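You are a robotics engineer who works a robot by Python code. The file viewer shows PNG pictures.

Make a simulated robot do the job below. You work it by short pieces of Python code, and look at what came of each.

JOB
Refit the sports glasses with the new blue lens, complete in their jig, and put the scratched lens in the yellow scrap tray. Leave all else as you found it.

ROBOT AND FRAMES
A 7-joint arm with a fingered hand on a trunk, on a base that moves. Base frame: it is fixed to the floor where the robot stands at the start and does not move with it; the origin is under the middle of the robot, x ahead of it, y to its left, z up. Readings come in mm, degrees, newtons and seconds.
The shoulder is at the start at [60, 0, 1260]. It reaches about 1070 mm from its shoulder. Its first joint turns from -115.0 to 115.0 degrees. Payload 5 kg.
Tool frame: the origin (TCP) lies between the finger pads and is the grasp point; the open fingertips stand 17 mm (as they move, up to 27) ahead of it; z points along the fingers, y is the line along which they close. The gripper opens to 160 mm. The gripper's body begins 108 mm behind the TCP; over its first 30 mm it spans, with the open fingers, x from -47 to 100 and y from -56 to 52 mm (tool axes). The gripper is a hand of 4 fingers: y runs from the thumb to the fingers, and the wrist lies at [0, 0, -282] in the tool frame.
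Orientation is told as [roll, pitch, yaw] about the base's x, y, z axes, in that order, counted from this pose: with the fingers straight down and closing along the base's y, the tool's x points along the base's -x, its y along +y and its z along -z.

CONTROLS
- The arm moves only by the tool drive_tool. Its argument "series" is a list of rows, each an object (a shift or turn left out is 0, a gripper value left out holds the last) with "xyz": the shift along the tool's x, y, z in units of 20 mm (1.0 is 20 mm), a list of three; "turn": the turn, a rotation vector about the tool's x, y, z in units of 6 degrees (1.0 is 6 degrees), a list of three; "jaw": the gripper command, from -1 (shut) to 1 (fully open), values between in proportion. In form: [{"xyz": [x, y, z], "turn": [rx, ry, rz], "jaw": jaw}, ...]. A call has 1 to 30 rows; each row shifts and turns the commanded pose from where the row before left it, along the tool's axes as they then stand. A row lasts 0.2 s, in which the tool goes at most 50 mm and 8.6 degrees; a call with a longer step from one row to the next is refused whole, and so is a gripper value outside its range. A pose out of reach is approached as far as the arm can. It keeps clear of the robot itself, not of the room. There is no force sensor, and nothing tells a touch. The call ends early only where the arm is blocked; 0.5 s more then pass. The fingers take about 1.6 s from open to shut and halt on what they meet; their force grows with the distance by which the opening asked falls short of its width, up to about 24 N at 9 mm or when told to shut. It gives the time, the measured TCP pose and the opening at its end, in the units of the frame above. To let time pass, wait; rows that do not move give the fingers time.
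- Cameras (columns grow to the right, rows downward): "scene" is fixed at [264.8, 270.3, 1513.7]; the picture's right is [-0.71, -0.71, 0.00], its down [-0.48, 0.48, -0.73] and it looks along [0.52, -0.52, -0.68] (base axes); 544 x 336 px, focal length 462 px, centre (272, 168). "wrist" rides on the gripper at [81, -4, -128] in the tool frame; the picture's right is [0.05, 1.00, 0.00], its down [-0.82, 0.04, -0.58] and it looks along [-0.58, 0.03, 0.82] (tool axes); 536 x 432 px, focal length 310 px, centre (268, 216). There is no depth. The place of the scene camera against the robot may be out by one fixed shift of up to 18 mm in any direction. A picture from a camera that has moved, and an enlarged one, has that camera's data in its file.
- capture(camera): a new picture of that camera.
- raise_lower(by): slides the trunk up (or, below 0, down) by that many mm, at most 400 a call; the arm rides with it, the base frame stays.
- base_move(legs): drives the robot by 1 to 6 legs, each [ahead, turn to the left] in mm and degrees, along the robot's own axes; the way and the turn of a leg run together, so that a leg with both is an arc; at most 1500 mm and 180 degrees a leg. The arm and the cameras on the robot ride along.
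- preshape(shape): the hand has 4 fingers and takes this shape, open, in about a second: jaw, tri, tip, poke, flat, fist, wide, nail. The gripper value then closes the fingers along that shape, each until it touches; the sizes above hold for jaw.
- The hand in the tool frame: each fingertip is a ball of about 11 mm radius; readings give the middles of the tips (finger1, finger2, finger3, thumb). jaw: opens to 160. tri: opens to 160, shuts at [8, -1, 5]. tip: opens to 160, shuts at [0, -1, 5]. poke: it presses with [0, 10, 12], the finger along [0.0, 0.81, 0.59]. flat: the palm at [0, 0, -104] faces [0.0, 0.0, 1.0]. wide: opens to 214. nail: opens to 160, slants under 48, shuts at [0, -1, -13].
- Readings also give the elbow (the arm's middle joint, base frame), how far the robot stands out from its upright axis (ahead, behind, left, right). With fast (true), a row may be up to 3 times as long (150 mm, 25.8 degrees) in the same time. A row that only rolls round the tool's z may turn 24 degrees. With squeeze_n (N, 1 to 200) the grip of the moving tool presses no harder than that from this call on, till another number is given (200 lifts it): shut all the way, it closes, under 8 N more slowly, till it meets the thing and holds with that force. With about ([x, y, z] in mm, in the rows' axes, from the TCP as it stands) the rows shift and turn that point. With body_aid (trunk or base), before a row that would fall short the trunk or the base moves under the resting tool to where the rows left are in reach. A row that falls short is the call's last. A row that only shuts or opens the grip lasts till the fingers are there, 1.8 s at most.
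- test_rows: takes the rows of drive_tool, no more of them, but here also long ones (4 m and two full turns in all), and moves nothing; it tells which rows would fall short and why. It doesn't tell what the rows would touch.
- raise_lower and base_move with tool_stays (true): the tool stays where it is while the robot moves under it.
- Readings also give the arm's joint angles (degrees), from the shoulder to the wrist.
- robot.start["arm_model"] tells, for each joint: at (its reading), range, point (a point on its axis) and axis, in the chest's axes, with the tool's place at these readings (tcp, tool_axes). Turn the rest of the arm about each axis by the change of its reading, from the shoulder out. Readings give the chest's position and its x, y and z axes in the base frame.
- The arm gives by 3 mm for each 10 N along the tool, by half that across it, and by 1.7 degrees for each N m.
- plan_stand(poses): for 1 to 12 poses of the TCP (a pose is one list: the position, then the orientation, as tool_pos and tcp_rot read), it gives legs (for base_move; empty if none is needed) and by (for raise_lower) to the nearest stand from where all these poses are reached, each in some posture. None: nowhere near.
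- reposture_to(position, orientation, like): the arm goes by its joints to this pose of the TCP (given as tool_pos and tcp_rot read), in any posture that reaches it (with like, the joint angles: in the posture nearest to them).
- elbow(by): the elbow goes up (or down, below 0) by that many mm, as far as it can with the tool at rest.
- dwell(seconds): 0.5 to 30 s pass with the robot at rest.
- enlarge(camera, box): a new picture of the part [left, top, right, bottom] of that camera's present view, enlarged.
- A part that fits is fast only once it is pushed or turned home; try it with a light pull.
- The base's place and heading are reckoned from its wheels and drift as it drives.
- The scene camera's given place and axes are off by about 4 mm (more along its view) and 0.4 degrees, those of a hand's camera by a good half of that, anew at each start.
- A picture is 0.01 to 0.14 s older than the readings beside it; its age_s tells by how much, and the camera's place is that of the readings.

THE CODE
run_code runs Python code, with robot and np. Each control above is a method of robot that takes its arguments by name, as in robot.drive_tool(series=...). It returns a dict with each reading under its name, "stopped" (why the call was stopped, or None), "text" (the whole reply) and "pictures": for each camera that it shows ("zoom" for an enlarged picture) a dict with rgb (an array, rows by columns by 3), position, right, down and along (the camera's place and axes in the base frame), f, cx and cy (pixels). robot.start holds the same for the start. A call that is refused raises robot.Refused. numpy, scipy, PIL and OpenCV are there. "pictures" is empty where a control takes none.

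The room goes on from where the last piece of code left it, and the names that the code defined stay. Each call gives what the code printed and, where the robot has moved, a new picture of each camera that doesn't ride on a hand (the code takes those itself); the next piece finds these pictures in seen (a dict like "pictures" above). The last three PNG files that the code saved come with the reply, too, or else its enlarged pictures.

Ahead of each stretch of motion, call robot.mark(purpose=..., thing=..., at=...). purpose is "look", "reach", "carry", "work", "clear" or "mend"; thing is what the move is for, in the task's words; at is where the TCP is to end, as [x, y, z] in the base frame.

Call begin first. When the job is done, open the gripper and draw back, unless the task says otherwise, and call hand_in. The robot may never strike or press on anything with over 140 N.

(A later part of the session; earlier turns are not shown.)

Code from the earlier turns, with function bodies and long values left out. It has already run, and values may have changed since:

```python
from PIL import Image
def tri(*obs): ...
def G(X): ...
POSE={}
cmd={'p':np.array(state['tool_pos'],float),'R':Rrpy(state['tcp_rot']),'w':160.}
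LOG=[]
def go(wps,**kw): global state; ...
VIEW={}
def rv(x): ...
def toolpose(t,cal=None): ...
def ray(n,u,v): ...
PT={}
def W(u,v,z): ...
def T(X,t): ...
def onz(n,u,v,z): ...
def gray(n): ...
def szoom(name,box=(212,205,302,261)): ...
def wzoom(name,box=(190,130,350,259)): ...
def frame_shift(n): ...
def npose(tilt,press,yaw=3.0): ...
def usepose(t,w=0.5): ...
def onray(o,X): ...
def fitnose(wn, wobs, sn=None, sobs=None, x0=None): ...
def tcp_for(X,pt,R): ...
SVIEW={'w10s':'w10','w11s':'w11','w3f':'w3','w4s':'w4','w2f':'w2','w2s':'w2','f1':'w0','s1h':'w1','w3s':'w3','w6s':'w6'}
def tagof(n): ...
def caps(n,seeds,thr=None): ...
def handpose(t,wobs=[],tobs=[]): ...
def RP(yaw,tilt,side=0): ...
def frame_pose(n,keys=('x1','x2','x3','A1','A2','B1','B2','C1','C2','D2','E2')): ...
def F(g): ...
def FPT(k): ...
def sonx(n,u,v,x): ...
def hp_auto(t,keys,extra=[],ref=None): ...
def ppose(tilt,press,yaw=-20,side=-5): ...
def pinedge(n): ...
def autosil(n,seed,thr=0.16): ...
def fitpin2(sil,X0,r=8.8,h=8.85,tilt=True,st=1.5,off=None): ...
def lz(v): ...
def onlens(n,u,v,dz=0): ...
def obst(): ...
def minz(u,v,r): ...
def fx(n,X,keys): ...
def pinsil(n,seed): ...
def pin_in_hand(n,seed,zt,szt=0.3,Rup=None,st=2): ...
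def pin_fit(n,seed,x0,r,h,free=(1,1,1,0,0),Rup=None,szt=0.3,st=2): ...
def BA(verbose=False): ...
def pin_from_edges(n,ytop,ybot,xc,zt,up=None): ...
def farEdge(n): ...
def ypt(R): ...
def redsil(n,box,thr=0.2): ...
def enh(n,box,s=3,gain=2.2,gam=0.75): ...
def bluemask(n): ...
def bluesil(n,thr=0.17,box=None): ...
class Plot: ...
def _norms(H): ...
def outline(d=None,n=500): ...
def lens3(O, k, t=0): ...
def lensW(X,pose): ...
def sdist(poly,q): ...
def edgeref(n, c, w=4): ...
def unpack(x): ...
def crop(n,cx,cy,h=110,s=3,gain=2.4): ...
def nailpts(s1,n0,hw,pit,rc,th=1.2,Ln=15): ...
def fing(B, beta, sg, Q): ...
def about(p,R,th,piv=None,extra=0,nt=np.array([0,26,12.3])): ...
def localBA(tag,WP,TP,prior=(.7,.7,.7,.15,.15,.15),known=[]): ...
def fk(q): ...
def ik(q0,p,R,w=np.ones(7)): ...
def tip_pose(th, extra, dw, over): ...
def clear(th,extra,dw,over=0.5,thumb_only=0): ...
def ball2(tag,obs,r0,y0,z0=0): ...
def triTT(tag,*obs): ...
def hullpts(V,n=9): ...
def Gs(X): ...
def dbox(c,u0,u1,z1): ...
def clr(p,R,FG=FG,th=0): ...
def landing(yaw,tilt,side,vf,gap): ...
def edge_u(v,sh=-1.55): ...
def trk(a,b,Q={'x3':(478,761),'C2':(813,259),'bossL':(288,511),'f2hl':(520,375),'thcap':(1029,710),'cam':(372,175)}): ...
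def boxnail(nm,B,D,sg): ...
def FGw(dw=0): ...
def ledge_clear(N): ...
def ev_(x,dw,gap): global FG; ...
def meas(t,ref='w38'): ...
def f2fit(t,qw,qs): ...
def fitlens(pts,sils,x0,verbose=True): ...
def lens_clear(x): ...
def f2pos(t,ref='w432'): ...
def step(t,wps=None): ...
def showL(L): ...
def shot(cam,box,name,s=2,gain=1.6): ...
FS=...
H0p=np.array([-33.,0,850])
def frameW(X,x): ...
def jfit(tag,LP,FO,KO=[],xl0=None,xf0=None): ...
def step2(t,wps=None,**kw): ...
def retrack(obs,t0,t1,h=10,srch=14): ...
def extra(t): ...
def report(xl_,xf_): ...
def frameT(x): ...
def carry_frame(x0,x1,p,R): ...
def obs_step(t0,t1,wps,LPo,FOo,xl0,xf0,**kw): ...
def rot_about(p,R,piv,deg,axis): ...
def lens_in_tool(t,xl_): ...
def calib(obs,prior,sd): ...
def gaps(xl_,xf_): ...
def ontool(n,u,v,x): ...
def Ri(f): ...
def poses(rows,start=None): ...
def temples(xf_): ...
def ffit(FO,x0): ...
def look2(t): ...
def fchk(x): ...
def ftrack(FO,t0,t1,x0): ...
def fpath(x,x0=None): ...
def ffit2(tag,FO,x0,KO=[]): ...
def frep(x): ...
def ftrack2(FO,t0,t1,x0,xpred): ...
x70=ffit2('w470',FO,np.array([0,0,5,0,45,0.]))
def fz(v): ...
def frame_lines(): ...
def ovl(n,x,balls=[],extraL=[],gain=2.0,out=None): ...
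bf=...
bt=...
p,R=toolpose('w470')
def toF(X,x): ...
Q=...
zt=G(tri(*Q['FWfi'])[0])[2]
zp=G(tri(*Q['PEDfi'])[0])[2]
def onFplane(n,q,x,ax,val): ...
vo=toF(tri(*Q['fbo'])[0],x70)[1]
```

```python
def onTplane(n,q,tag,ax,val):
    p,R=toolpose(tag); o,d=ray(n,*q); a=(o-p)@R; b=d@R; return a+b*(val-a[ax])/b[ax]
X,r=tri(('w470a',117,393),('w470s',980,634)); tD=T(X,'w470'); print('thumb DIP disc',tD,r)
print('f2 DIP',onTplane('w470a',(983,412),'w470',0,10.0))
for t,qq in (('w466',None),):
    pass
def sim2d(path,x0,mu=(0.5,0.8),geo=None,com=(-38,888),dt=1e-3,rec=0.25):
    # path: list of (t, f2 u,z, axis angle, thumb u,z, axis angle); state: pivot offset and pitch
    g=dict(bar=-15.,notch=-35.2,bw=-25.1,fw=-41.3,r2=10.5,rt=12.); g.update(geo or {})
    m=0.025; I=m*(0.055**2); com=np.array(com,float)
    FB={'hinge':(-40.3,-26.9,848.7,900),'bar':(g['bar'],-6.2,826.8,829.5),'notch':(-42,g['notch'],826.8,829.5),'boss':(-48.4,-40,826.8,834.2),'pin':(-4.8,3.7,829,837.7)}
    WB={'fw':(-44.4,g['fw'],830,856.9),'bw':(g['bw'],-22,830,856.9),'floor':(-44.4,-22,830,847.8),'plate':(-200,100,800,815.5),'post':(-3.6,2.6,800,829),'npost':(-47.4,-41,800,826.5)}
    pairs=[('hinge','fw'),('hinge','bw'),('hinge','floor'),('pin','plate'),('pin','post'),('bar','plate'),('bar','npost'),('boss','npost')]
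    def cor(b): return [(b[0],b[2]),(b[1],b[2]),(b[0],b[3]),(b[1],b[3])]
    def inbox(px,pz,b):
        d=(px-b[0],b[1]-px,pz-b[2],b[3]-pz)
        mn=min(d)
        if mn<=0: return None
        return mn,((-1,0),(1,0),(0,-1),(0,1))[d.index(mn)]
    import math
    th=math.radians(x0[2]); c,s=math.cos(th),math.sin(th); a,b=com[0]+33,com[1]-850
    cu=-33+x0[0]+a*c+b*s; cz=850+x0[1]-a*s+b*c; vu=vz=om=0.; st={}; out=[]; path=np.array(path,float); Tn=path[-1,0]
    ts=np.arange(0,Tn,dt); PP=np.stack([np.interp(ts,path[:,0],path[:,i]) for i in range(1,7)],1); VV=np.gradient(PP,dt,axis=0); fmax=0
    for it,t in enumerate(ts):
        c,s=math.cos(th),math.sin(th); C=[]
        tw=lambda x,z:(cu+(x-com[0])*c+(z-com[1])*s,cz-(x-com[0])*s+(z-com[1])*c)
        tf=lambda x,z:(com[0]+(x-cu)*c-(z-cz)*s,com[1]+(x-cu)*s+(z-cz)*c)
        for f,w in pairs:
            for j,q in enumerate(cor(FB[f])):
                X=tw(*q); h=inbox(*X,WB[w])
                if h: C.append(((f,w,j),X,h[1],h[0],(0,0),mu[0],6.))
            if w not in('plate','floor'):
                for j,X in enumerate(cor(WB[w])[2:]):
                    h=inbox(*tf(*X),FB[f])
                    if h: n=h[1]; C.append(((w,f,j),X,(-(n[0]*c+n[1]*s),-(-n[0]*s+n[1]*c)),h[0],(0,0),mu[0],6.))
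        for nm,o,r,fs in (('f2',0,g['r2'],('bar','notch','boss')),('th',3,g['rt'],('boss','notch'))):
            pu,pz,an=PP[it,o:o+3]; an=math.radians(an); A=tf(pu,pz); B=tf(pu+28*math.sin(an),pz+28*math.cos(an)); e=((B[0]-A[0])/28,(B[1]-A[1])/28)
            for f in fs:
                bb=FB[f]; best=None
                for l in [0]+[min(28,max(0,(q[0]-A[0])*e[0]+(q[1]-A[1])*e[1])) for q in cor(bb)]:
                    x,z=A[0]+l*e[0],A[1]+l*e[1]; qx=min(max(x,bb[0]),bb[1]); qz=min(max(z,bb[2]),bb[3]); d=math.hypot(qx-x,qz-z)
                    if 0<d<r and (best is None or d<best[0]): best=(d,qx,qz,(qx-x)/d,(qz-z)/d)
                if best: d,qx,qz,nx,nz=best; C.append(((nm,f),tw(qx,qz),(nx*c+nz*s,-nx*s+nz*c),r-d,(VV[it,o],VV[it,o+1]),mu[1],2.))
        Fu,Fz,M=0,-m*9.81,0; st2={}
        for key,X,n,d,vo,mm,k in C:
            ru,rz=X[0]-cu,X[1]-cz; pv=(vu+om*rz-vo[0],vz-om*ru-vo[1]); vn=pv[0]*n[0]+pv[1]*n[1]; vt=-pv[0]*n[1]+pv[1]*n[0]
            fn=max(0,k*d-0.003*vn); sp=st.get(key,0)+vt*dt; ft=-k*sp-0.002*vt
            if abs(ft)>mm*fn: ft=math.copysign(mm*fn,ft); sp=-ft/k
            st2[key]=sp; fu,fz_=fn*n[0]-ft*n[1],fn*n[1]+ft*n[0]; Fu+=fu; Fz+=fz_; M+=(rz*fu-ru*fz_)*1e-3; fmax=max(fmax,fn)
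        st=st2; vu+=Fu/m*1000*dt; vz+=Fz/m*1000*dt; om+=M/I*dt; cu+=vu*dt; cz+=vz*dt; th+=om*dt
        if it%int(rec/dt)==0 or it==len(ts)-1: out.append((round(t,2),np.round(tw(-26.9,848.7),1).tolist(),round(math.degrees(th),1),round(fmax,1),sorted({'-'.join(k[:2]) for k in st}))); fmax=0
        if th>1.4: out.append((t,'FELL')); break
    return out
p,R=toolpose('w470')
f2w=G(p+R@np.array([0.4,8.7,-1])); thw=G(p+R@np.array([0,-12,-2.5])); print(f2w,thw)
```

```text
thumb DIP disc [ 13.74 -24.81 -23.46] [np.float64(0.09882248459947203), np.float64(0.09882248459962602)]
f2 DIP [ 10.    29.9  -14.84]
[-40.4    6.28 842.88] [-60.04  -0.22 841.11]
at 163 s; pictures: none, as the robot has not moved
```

```python
def f2y(w): return 8.7 if w<=0 else 10.5+w/2
def thy(w): return -12 if w<=0 else -(12.3+w/2)
def hp(t,S,tilt,w):
    a=np.radians(tilt); ey=np.array([np.cos(a),np.sin(a)]); ezz=np.array([np.sin(a),-np.cos(a)])
    th_=np.array(S)+(thy(w)-f2y(w))*ey*0.956+(-1.5-(0 if w<=0 else 0.5))*ezz
    return [t,S[0],S[1],52-tilt-0.4*w,th_[0],th_[1],-(31+tilt)+0.3*w]
def runp(plan,verbose=False,**kw):
    o=sim2d([hp(*a) for a in plan],(2.75,11.9,49.7),rec=0.5,**kw)
    if verbose:
        for l in o: print(l)
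    return o
S0=(-39.9,842.9)
plan=[(0,S0,9,0),(0.5,S0,9,0),(1.5,(-42,839.5),13,0),(2,(-42,839.5),13,0),(3,(-40,837),11,5),(4,(-37.5,835.5),9,11),(5,(-34.5,834.5),7,17),(6,(-32,834),6,22),(7,(-30.5,834),6,26),(7.5,(-30.5,834),6,26),(8.5,(-30.5,850),6,26),(9.5,(-30.5,850),6,26)]
import time; t0=time.time(); o=runp(plan,True); print(time.time()-t0)
for a in plan: print(np.round(hp(*a),1))
```

```text
(np.float64(0.0), [-27.3, 856.4], 49.6, np.float64(1.4), ['f2-bar', 'f2-notch'])
(np.float64(0.5), [-26.8, 855.5], 51.7, np.float64(1.0), ['bw-hinge', 'f2-bar', 'f2-notch'])
(np.float64(1.0), [-28.2, 854.3], 50.4, np.float64(0.9), ['bw-hinge', 'f2-bar', 'f2-notch'])
(np.float64(1.5), [-29.7, 852.8], 49.0, np.float64(1.0), ['bw-hinge', 'f2-bar', 'f2-notch'])
(np.float64(2.0), [-29.7, 852.8], 49.0, np.float64(0.9), ['bw-hinge', 'f2-bar', 'f2-notch'])
(np.float64(2.5), [-30.2, 851.7], 45.0, np.float64(1.0), ['bw-hinge', 'f2-bar', 'f2-notch'])
(np.float64(3.0), [-30.8, 850.4], 41.2, np.float64(0.6), ['bw-hinge', 'f2-bar', 'pin-plate'])
(np.float64(3.5), [-30.6, 849.9], 38.4, np.float64(0.4), ['bw-hinge', 'f2-bar', 'pin-plate'])
(np.float64(4.0), [-30.6, 849.2], 35.4, np.float64(0.4), ['bw-hinge', 'f2-bar', 'fw-hinge', 'pin-plate'])
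(np.float64(4.5), [-30.1, 848.9], 32.7, np.float64(0.8), ['bw-hinge', 'f2-bar', 'hinge-fw'])
(np.float64(5.0), [-29.7, 848.5], 29.7, np.float64(0.8), ['bw-hinge', 'f2-bar', 'hinge-fw'])
(np.float64(5.5), [-29.5, 848.2], 27.3, np.float64(0.8), ['bw-hinge', 'f2-bar', 'hinge-fw'])
(np.float64(6.0), [-29.2, 847.8], 24.8, np.float64(0.7), ['bw-hinge', 'f2-bar', 'hinge-floor', 'hinge-fw'])
(np.float64(6.5), [-29.0, 847.7], 23.4, np.float64(0.6), ['bw-hinge', 'f2-bar', 'hinge-floor', 'hinge-fw'])
(np.float64(7.0), [-28.9, 847.7], 21.9, np.float64(0.8), ['f2-bar', 'hinge-floor', 'hinge-fw'])
(np.float64(7.5), [-28.9, 847.7], 21.9, np.float64(0.8), ['f2-bar', 'hinge-floor', 'hinge-fw'])
(np.float64(8.0), [-29.1, 847.8], 23.9, np.float64(0.8), ['bw-hinge', 'hinge-floor', 'hinge-fw'])
(np.float64(8.5), [-29.1, 847.8], 23.9, np.float64(0.3), ['bw-hinge', 'hinge-floor', 'hinge-fw'])
(np.float64(9.0), [-29.1, 847.8], 23.9, np.float64(0.3), ['bw-hinge', 'hinge-floor', 'hinge-fw'])
(np.float64(9.5), [-29.1, 847.8], 23.9, np.float64(0.3), ['bw-hinge', 'hinge-floor', 'hinge-fw'])
3.7215113639831543
[  0.  -39.9 842.9  43.  -59.7 841.3 -40. ]
[  0.5 -39.9 842.9  43.  -59.7 841.3 -40. ]
[  1.5 -42.  839.5  39.  -61.6 836.5 -44. ]
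[  2.  -42.  839.5  39.  -61.6 836.5 -44. ]
[  3.  -40.  837.   39.  -66.5 833.9 -40.5]
[  4.  -37.5 835.5  38.6 -69.7 832.4 -36.7]
[  5.  -34.5 834.5  38.2 -72.5 831.8 -32.9]
[  6.  -32.  834.   37.2 -74.8 831.5 -30.4]
[  7.  -30.5 834.   35.6 -77.1 831.1 -29.2]
[  7.5 -30.5 834.   35.6 -77.1 831.1 -29.2]
[  8.5 -30.5 850.   35.6 -77.1 847.1 -29.2]
[  9.5 -30.5 850.   35.6 -77.1 847.1 -29.2]
at 163 s; pictures: none, as the robot has not moved
```

```python
rng=np.random.default_rng(1)
def mk(du,dz):
    o=lambda u,z:(u+du,z+dz)
    return [(0,S0,9,0),(0.3,S0,9,0),(1.1,o(-42,839),11,0),(1.3,o(-42,839),11,0),(2.1,o(-39.5,836.3),10,6),(2.9,o(-36.5,834.8),8,12),(3.7,o(-33,834),6,18),(4.5,o(-30,833.5),5,24),(5.3,o(-27.5,833.3),5,28),(5.5,o(-27.5,833.3),5,28),(6.3,o(-30,850),5,28),(7,o(-30,850),5,28)]
for i in range(16):
    mu=(rng.uniform(0.15,0.9),rng.uniform(0.5,1.1)); geo=dict(bar=-15+rng.uniform(-0.3,1.2),notch=-35.2-rng.uniform(0,1)); com=(rng.uniform(-40,-35),rng.uniform(880,905)); du,dz=rng.uniform(-1.3,1.3,2)
    o=runp(mk(du,dz),mu=mu,geo=geo,com=com)
    print(np.round(mu,2),np.round(com,0),round(du,1),round(dz,1),[l[2] if len(l)>2 else l for l in o][::2],o[-1][1],max(l[3] for l in o if len(l)>2))
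```

```text
[0.53 1.07] [-38. 891.] 0.9 -0.2 [49.6, 46.6, 38.1, 30.4, 22.2, 18.8, 24.4, 24.2] [-29.1, 847.8] 4.1
[0.56 0.52] [-38. 900.] -0.5 -0.1 [49.7, 50.9, 43.1, 36.4, 27.6, 21.2, 25.5, 25.4] [-29.3, 847.9] 2.3
[0.25 0.74] [-36. 887.] -0.0 1.2 [49.6, 50.1, 42.7, 35.3, 27.1, 20.4, 24.9, 24.9] [-29.2, 847.8] 1.4
[0.87 0.93] [-39. 904.] 0.0 -1.0 [49.7, 48.6, 44.3, 35.1, 26.0, 20.0, 19.2, 19.2] [-28.9, 847.6] 4.6
[0.62 0.97] [-40. 893.] -0.1 -1.1 [49.7, 48.5, 40.1, 34.5, 26.2, 20.1, 24.0, 24.0] [-29.1, 847.8] 4.2
[0.63 1.01] [-36. 893.] 0.0 0.7 [49.7, 50.7, 43.9, 35.3, 27.1, 20.5, 25.1, 25.1] [-29.2, 847.9] 1.7
[0.26 0.99] [-39. 900.] -0.8 -1.1 [49.7, 49.7, 40.2, 36.1, 28.3, 22.3, 26.0, 25.9] [-29.3, 847.9] 3.8
[0.79 1.02] [-39. 880.] 0.4 0.6 [49.7, 51.1, 43.8, 35.4, 27.3, 20.7, 19.5, 19.5] [-28.8, 847.7] 1.7
[0.78 0.67] [-36. 904.] -0.9 -0.0 [49.6, 49.5, 44.9, 36.1, 27.0, 20.8, 25.5, 25.7] [-29.3, 847.9] 3.5
[0.82 0.75] [-37. 903.] 0.8 1.0 [49.7, 50.7, 42.7, 33.9, 25.7, 19.5, 19.7, 19.7] [-28.8, 847.7] 1.9
[0.65 0.65] [-36. 882.] 0.8 -0.9 [49.7, 48.0, 39.7, 31.5, 22.9, 18.9, 23.8, 23.9] [-29.1, 847.8] 4.1
[0.43 0.69] [-38. 880.] -0.6 -0.2 [49.7, 50.1, 41.0, 36.0, 28.0, 21.8, 22.5, 22.5] [-28.9, 847.8] 2.5
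[0.23 0.88] [-37. 891.] 1.0 0.3 [49.7, 48.2, 40.2, 32.4, 24.2, 19.5, 25.3, 25.4] [-29.3, 847.9] 3.0
[0.76 0.71] [-35. 886.] -0.6 -1.1 [49.7, 48.6, 40.7, 35.6, 23.9, 19.1, 19.5, 19.5] [-28.8, 847.7] 3.7
[0.34 0.96] [-38. 891.] 0.4 -0.1 [49.7, 49.6, 41.0, 34.0, 25.9, 19.6, 24.3, 24.4] [-29.2, 847.8] 2.8
[0.59 1.  ] [-38. 889.] -1.0 -0.8 [49.7, 50.4, 41.1, 36.9, 28.9, 23.0, 24.1, 24.1] [-29.1, 847.8] 3.5
at 163 s; pictures: none, as the robot has not moved
```

```python
def hinge_rep(x):
    for s in (1,-1): print(' side',s,'back corner',G(frameW([-26.9,s*83.5,848.7],x)),'front',G(frameW([-40.3,s*83.5,848.7],x)),'pin edge',G(frameW([3.6,s*30.1,829],x)))
hinge_rep(x70)
FS['hfo']=np.array([-40.3,85.9,848.7]); FS['hto']=np.array([-40.8,85.85,861.9]); FS['hti']=np.array([-40.3,76.8,861.9]); FS['hbo']=np.array([-26.8,85.9,848.65])
c0=G(cmd['p'])
robot.mark(purpose='mend',thing='glasses frame',at=[float(a) for a in W(*(c0+[-2.6,0,-2.0]))])
r=go([(W(*(c0+[-2.6,0,0])),None,None,0.9),(W(*(c0+[-2.6,0,-2.0])),None,None,1.0)])
look2('w471')
```

```text
side 1 back corner [-25.4   83.45 857.45] front [-34.07  83.51 867.67] pin edge [-21.88  30.42 820.77]
 side -1 back corner [-29.18 -83.49 855.31] front [-37.85 -83.43 865.53] pin edge [-23.25 -29.76 820.  ]
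t 164.0 stopped None pos [ 681.2 -143.7  836.5] rot [8.9, -3.3, -68.0] w 3.6 | err [-2.02, -0.75, -1.58] [-0.26, 0.22, 0.11]
  tips [[30.0, 103.0, -0.1], [-0.5, 9.2, 4.7], [-30.1, 102.5, 0.7], [0.3, -12.0, 2.6]] 
  q [24.1, 47.7, 4.4, 121.2, 11.3, 2.9, -56.3] chest [173.8, -1.1, 1261.9]
w471a (432, 536, 3) 1039.8 261.3 288.0
w471s (336, 544, 3) 2769.5 302.0 -132.0
w471t (336, 544, 3) 912.3 285.8 94.9
w471u (336, 544, 3) 4185.0 516.8 -489.3
at 164 s; pictures: scene, w471a.png, w471s.png, w471u_e.png
```

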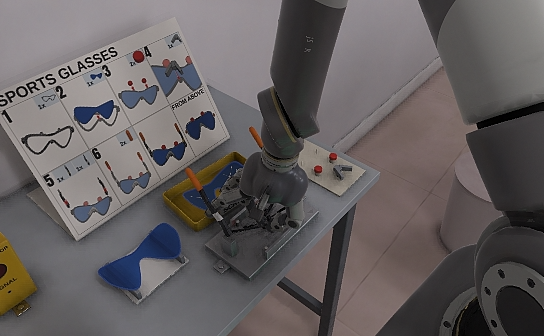

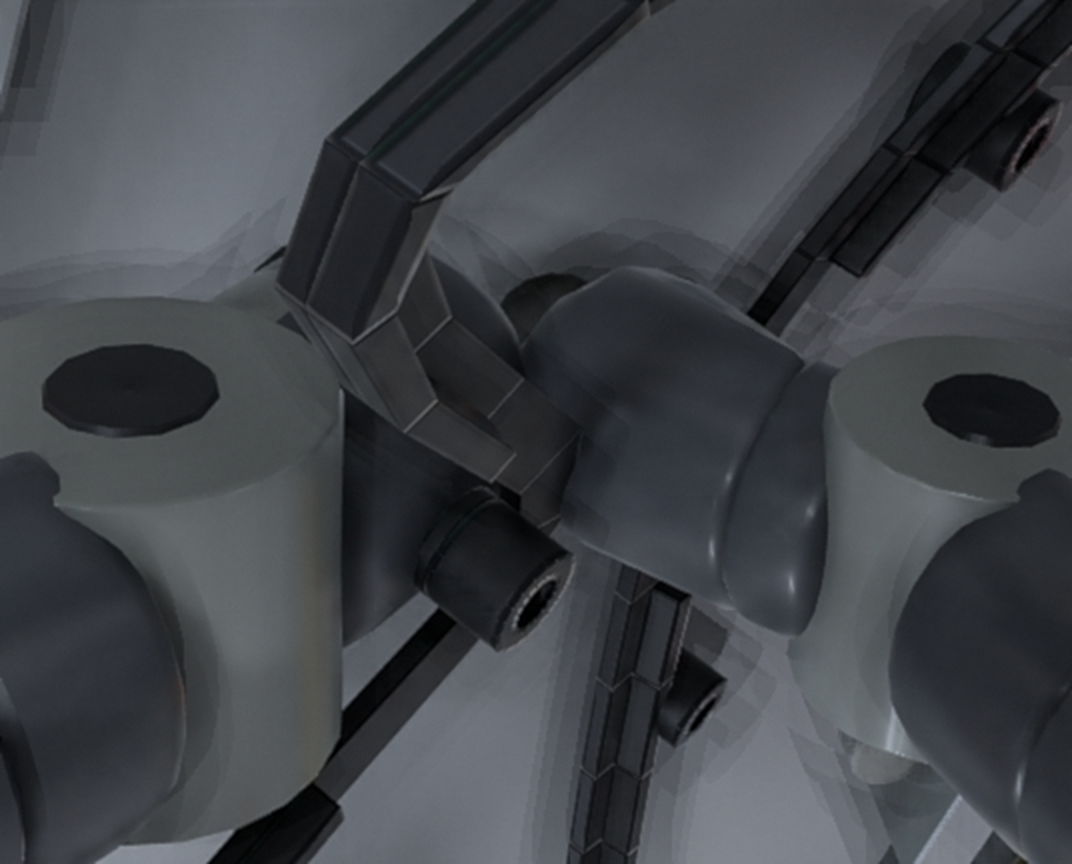

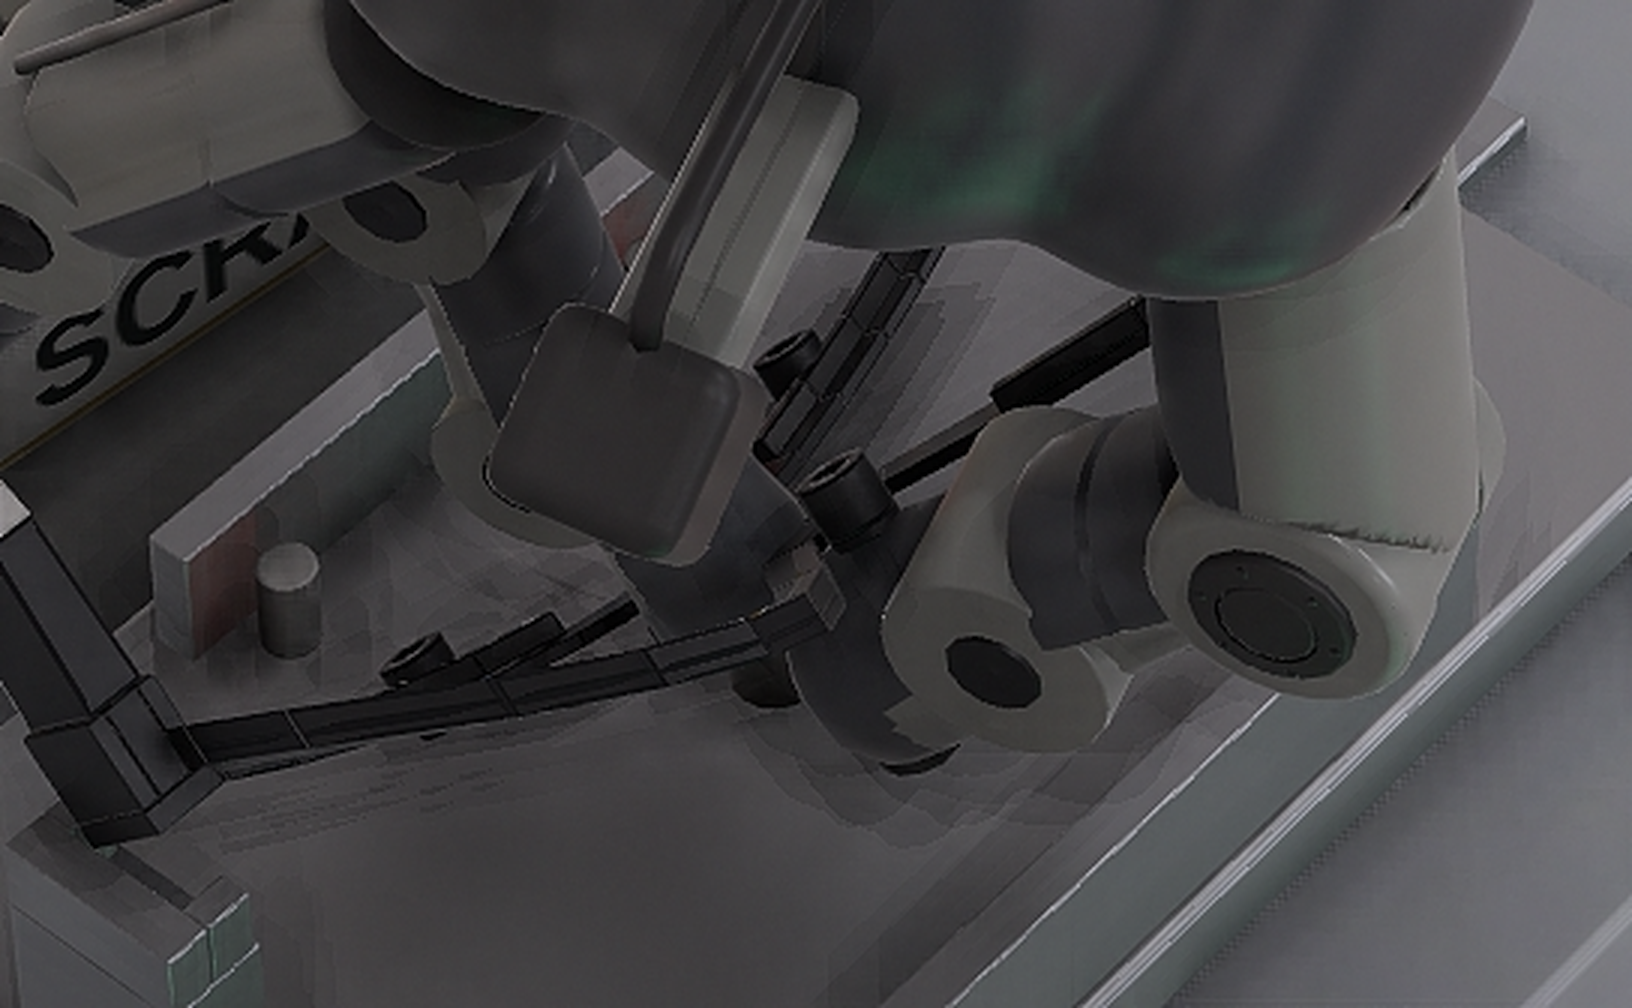

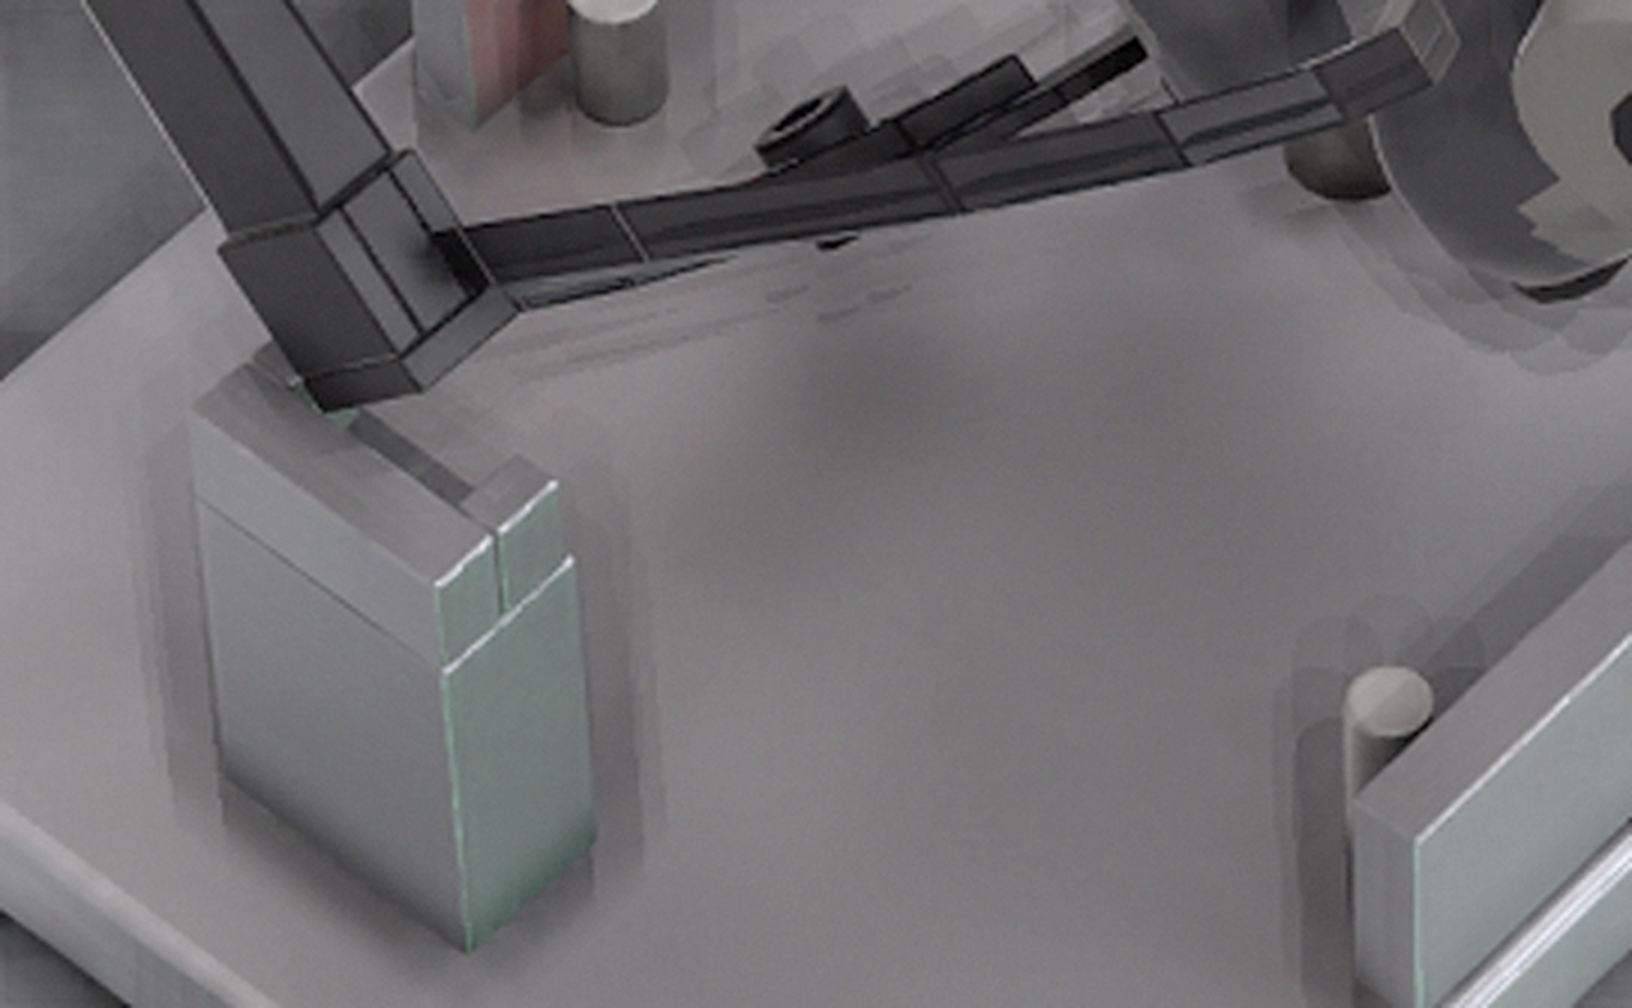

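```python
PT['FWfi']=tri(*Q['FWfi'])[0]; PT['FWfo']=tri(*Q['FWfo'])[0]
FO=[('nb','w471a',539,601),('nb','w471s',833,472),('pl','w471a',1030,143),('pr','w471a',697,708),('pr','w471s',787,352),('pl','w471u',803,118),('hfo','w471u',421,392),('hbo','w471u',323,411),('hti','w471u',411,150),('hto','w471u',318,219)]
im=Image.open('w471t_e.png'); im.copy().save('w471t_e.png')
x71=ffit2('w471',FO,x70); hinge_rep(x71)
shot('wrist',(330,0,480,121),'w471h',3,gain=1.8); VIEW['w471h']='w471'
shot('wrist',(200,255,320,352),'w471i',3,gain=2.2); VIEW['w471i']='w471'
for n in ('w471t_e.png','w471h_e.png','w471i_e.png'): Image.open(n).copy().save(n)
```

```text
hand [-51.72   3.74 837.57] frame [-0.1   0.05  9.4   1.3  45.57 -0.71] [0.46 0.45 0.74 0.11 0.2  0.13] [-1. -1. -2.  2. -1. -0.  2.  2.  1. -1. -0.  1. -1. -2.  4.  0.  0. -5. -2.  4.]
 side 1 back corner [-28.12  83.54 855.45] front [-37.5   83.58 865.02] pin edge [-21.88  30.58 819.04]
 side -1 back corner [-31.4  -83.4  852.82] front [-40.78 -83.37 862.39] pin edge [-23.06 -29.6  818.09]
w471h (432, 536, 3) 1108.6 -221.1 771.2
w471i (432, 536, 3) 1382.8 303.6 -173.7
at 164 s; pictures: w471t_e.png, w471h_e.png, w471i_e.png
```

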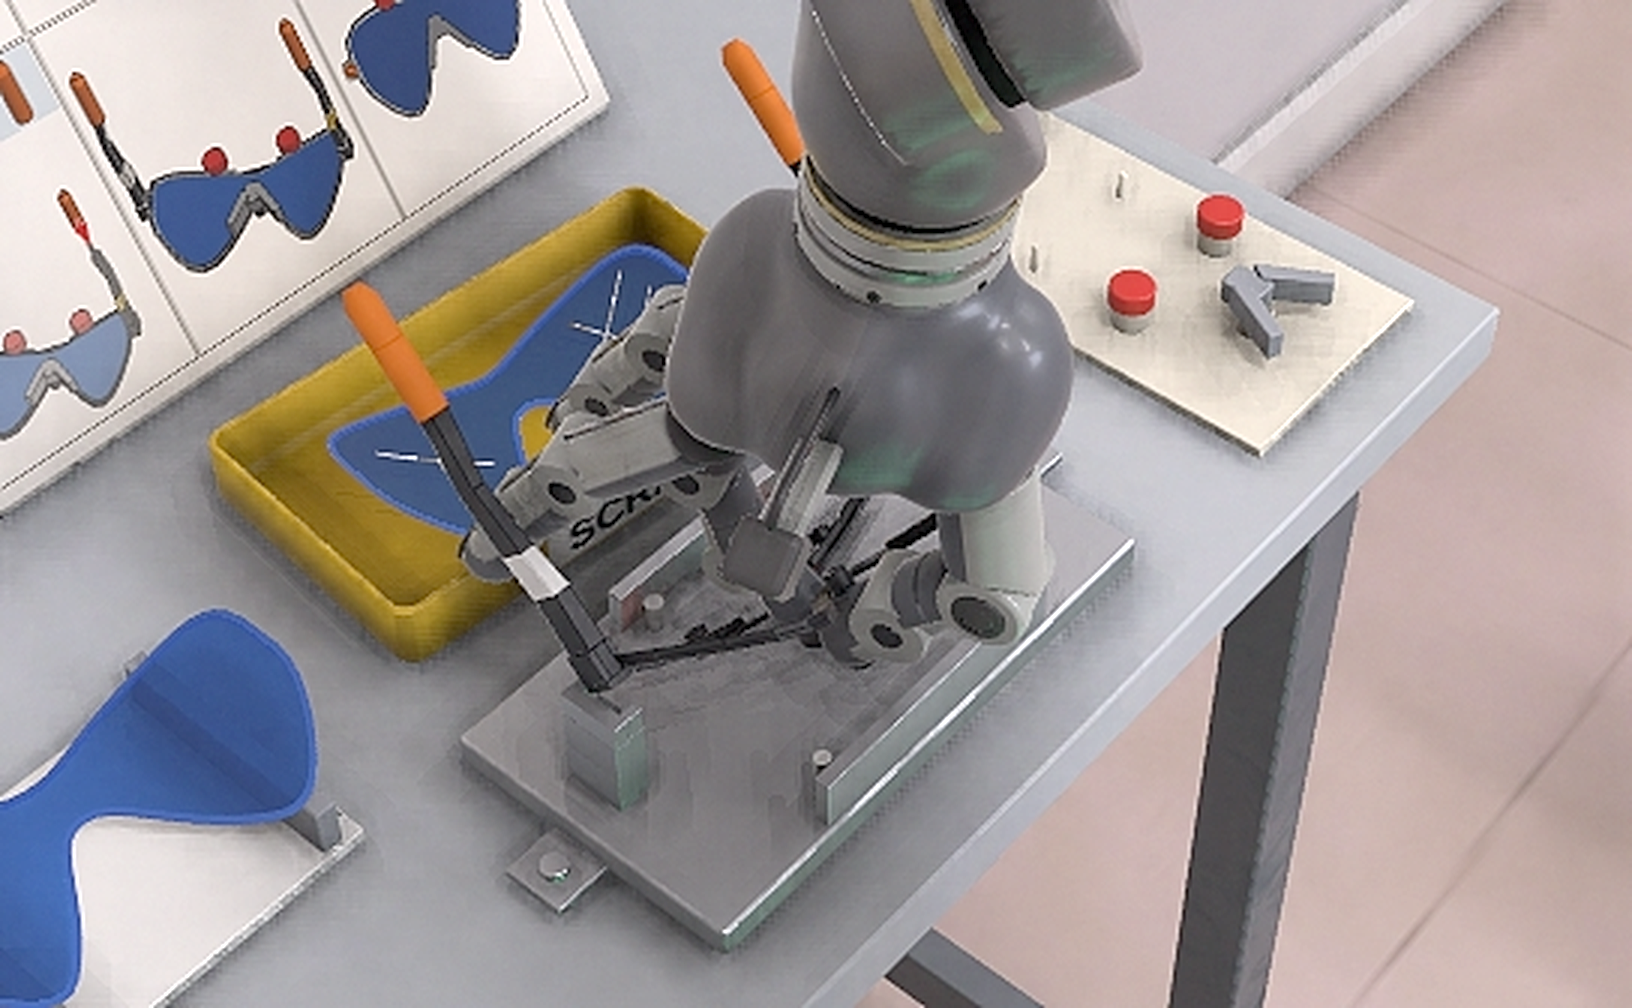

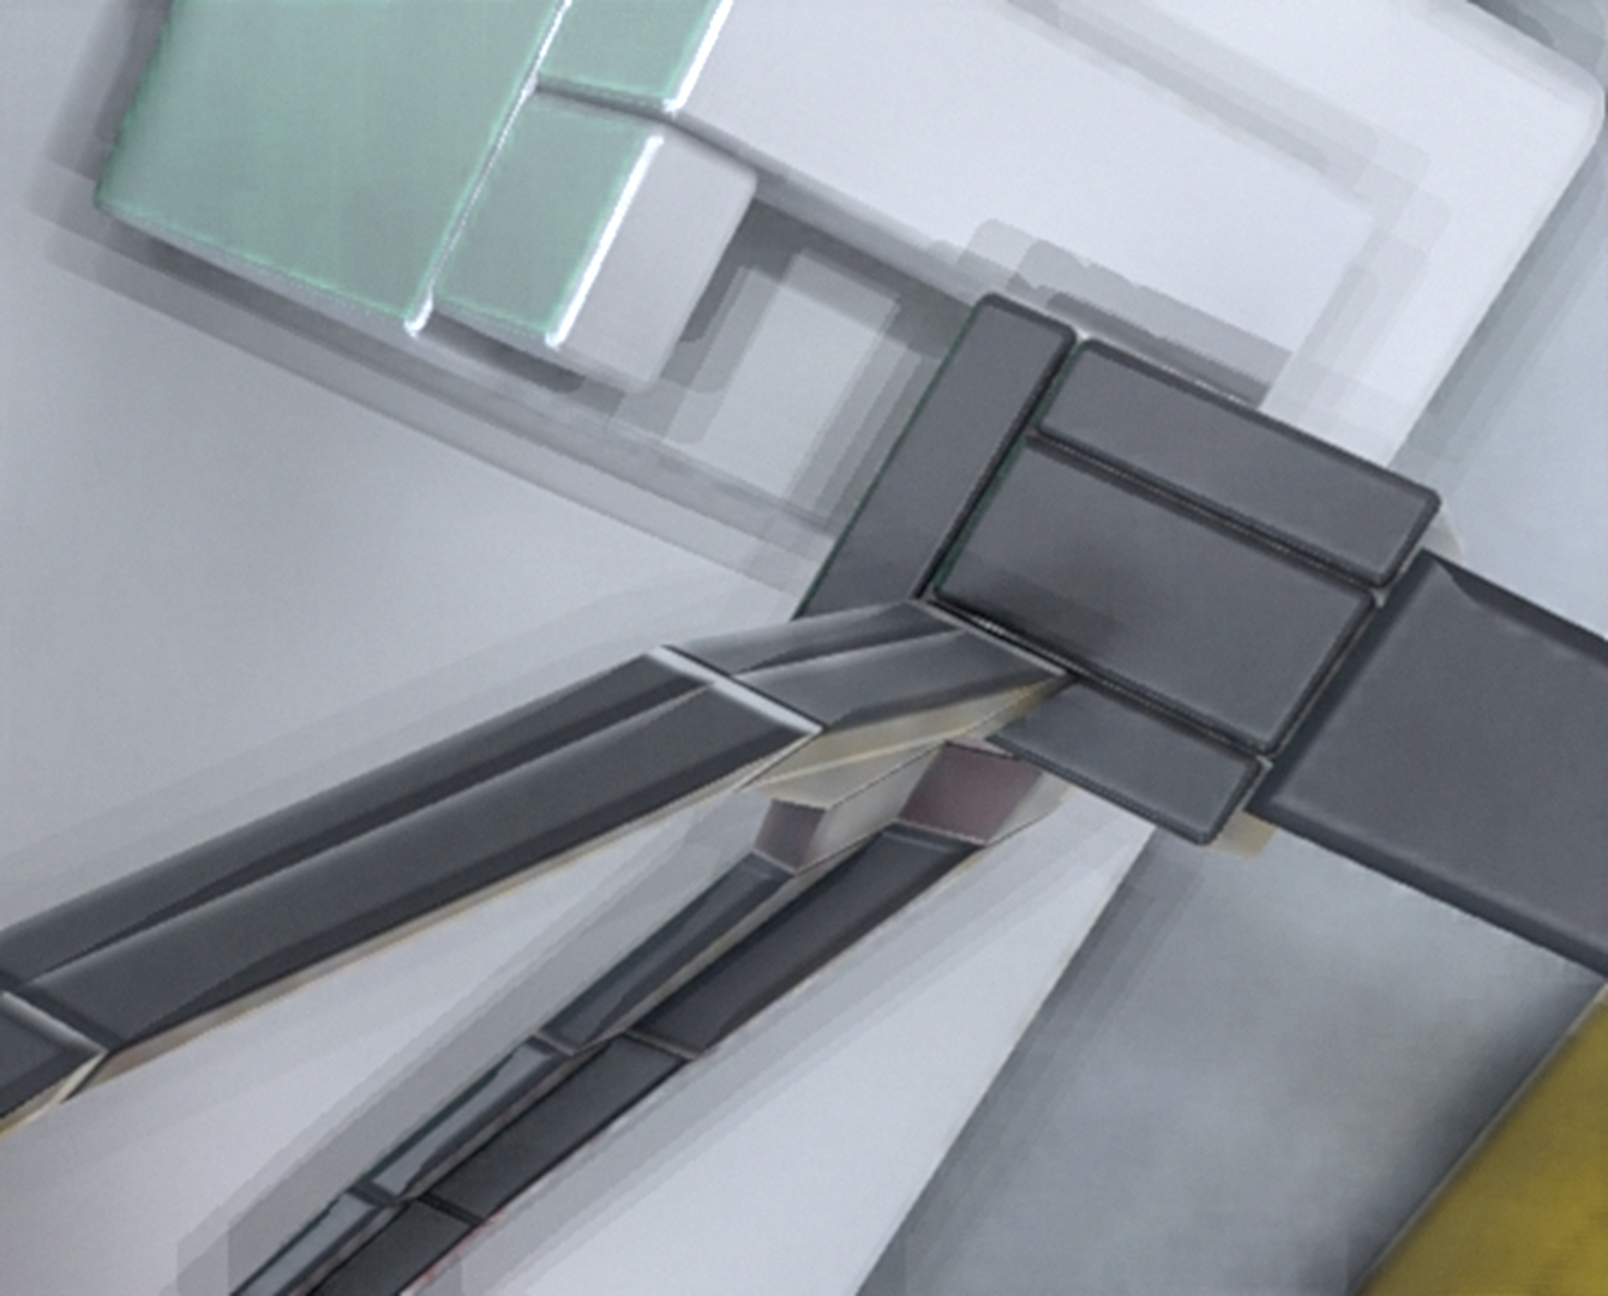

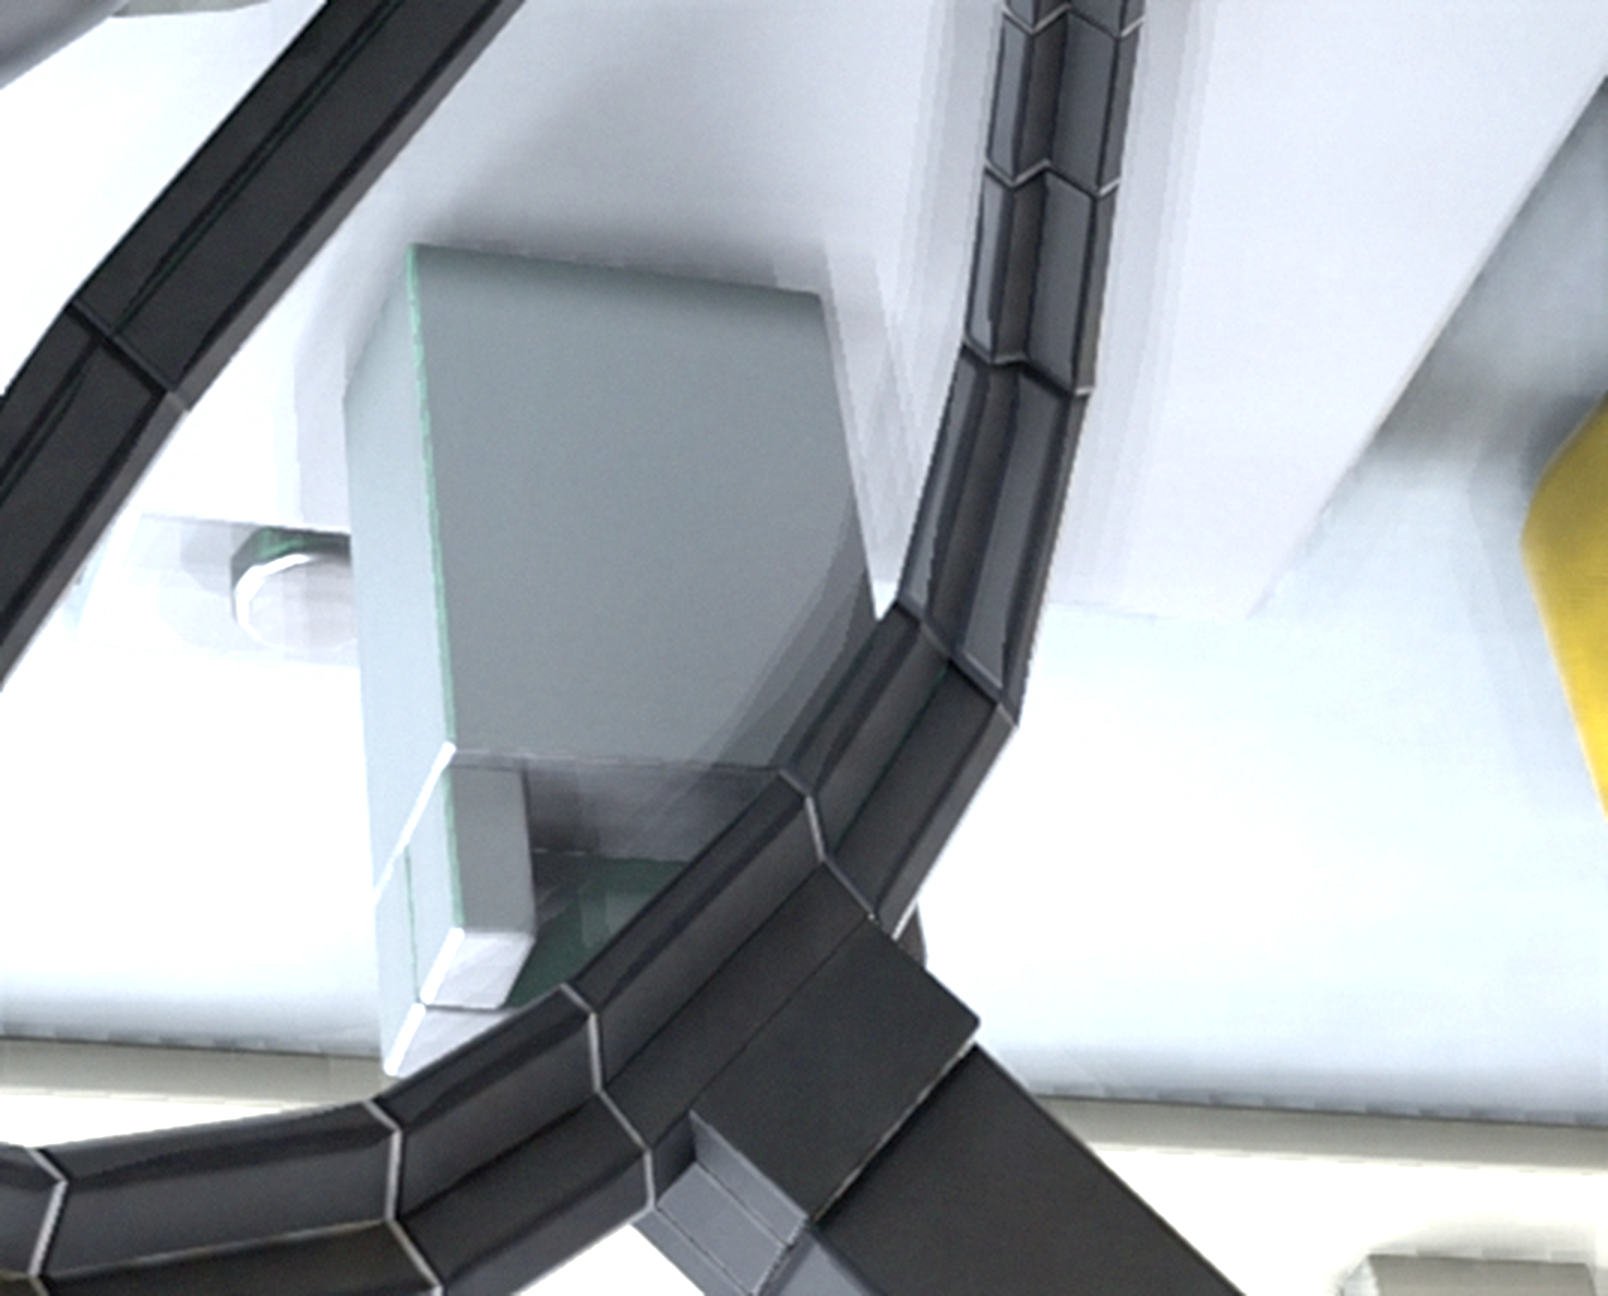

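```python
for k in ('FWbo','PEDfi'): PT[k]=tri(*Q[k])[0]
KO=[('FWfi','w471h',555,346),('FWfo','w471h',655,136),('FWbo','w471h',757,180),('PEDfi','w471h',414,333)]
FS['tl']=np.array([-33.4,81.9,991.])
FO=[('nb','w471a',539,601),('nb','w471s',833,472),('pl','w471a',1030,143),('pr','w471a',697,708),('pr','w471s',787,352),('pl','w471u',803,118),('hfo','w471u',421,392),('hbo','w471u',323,411),('hti','w471u',411,150),('hfo','w471h',985,294),('hti','w471h',1205,843),('tl','w471t',358,295),('tr','w471t',735,50)]
x71=ffit2('w471',FO,x71,KO); hinge_rep(x71)
X,r=tri(('w471h',985,294),('w471u',421,392)); print(G(X),r, G(frameW(FS['hfo'],x71)),G(frameW(FS['hbo'],x71)))
shot('scene',(222,233,240,244),'w471k',3,gain=1.9); SVIEW['w471k']='w471'
```

```text
hand [-51.72   3.77 837.62] frame [-0.14  0.07  9.38  1.24 45.45 -0.77] [0.14 0.05 0.17 0.1  0.19 0.12] [-1. -2. -2.  2. -1. -0.  2.  2.  1. -1. -0.  1. -1. -0.  3.  1.  0. -3.  0.  1.  0. -1. -2. -2. -3. -1. -3.  0.  3. -1.  0. -0. -0.  0.]
 side 1 back corner [-28.1   83.56 855.32] front [-37.5   83.61 864.87] pin edge [-21.82  30.53 819.  ]
 side -1 back corner [-31.48 -83.39 852.93] front [-40.88 -83.34 862.48] pin edge [-23.04 -29.65 818.14]
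[-37.52  86.02 864.97] [np.float64(0.00931886873436497), np.float64(0.009318868734111311)] [-37.45  86.01 864.9 ] [-28.01  85.96 855.25]
w471k (336, 544, 3) 7385.2 928.0 -960.0
at 164 s; pictures: w471k.png, w471k_e.png
```

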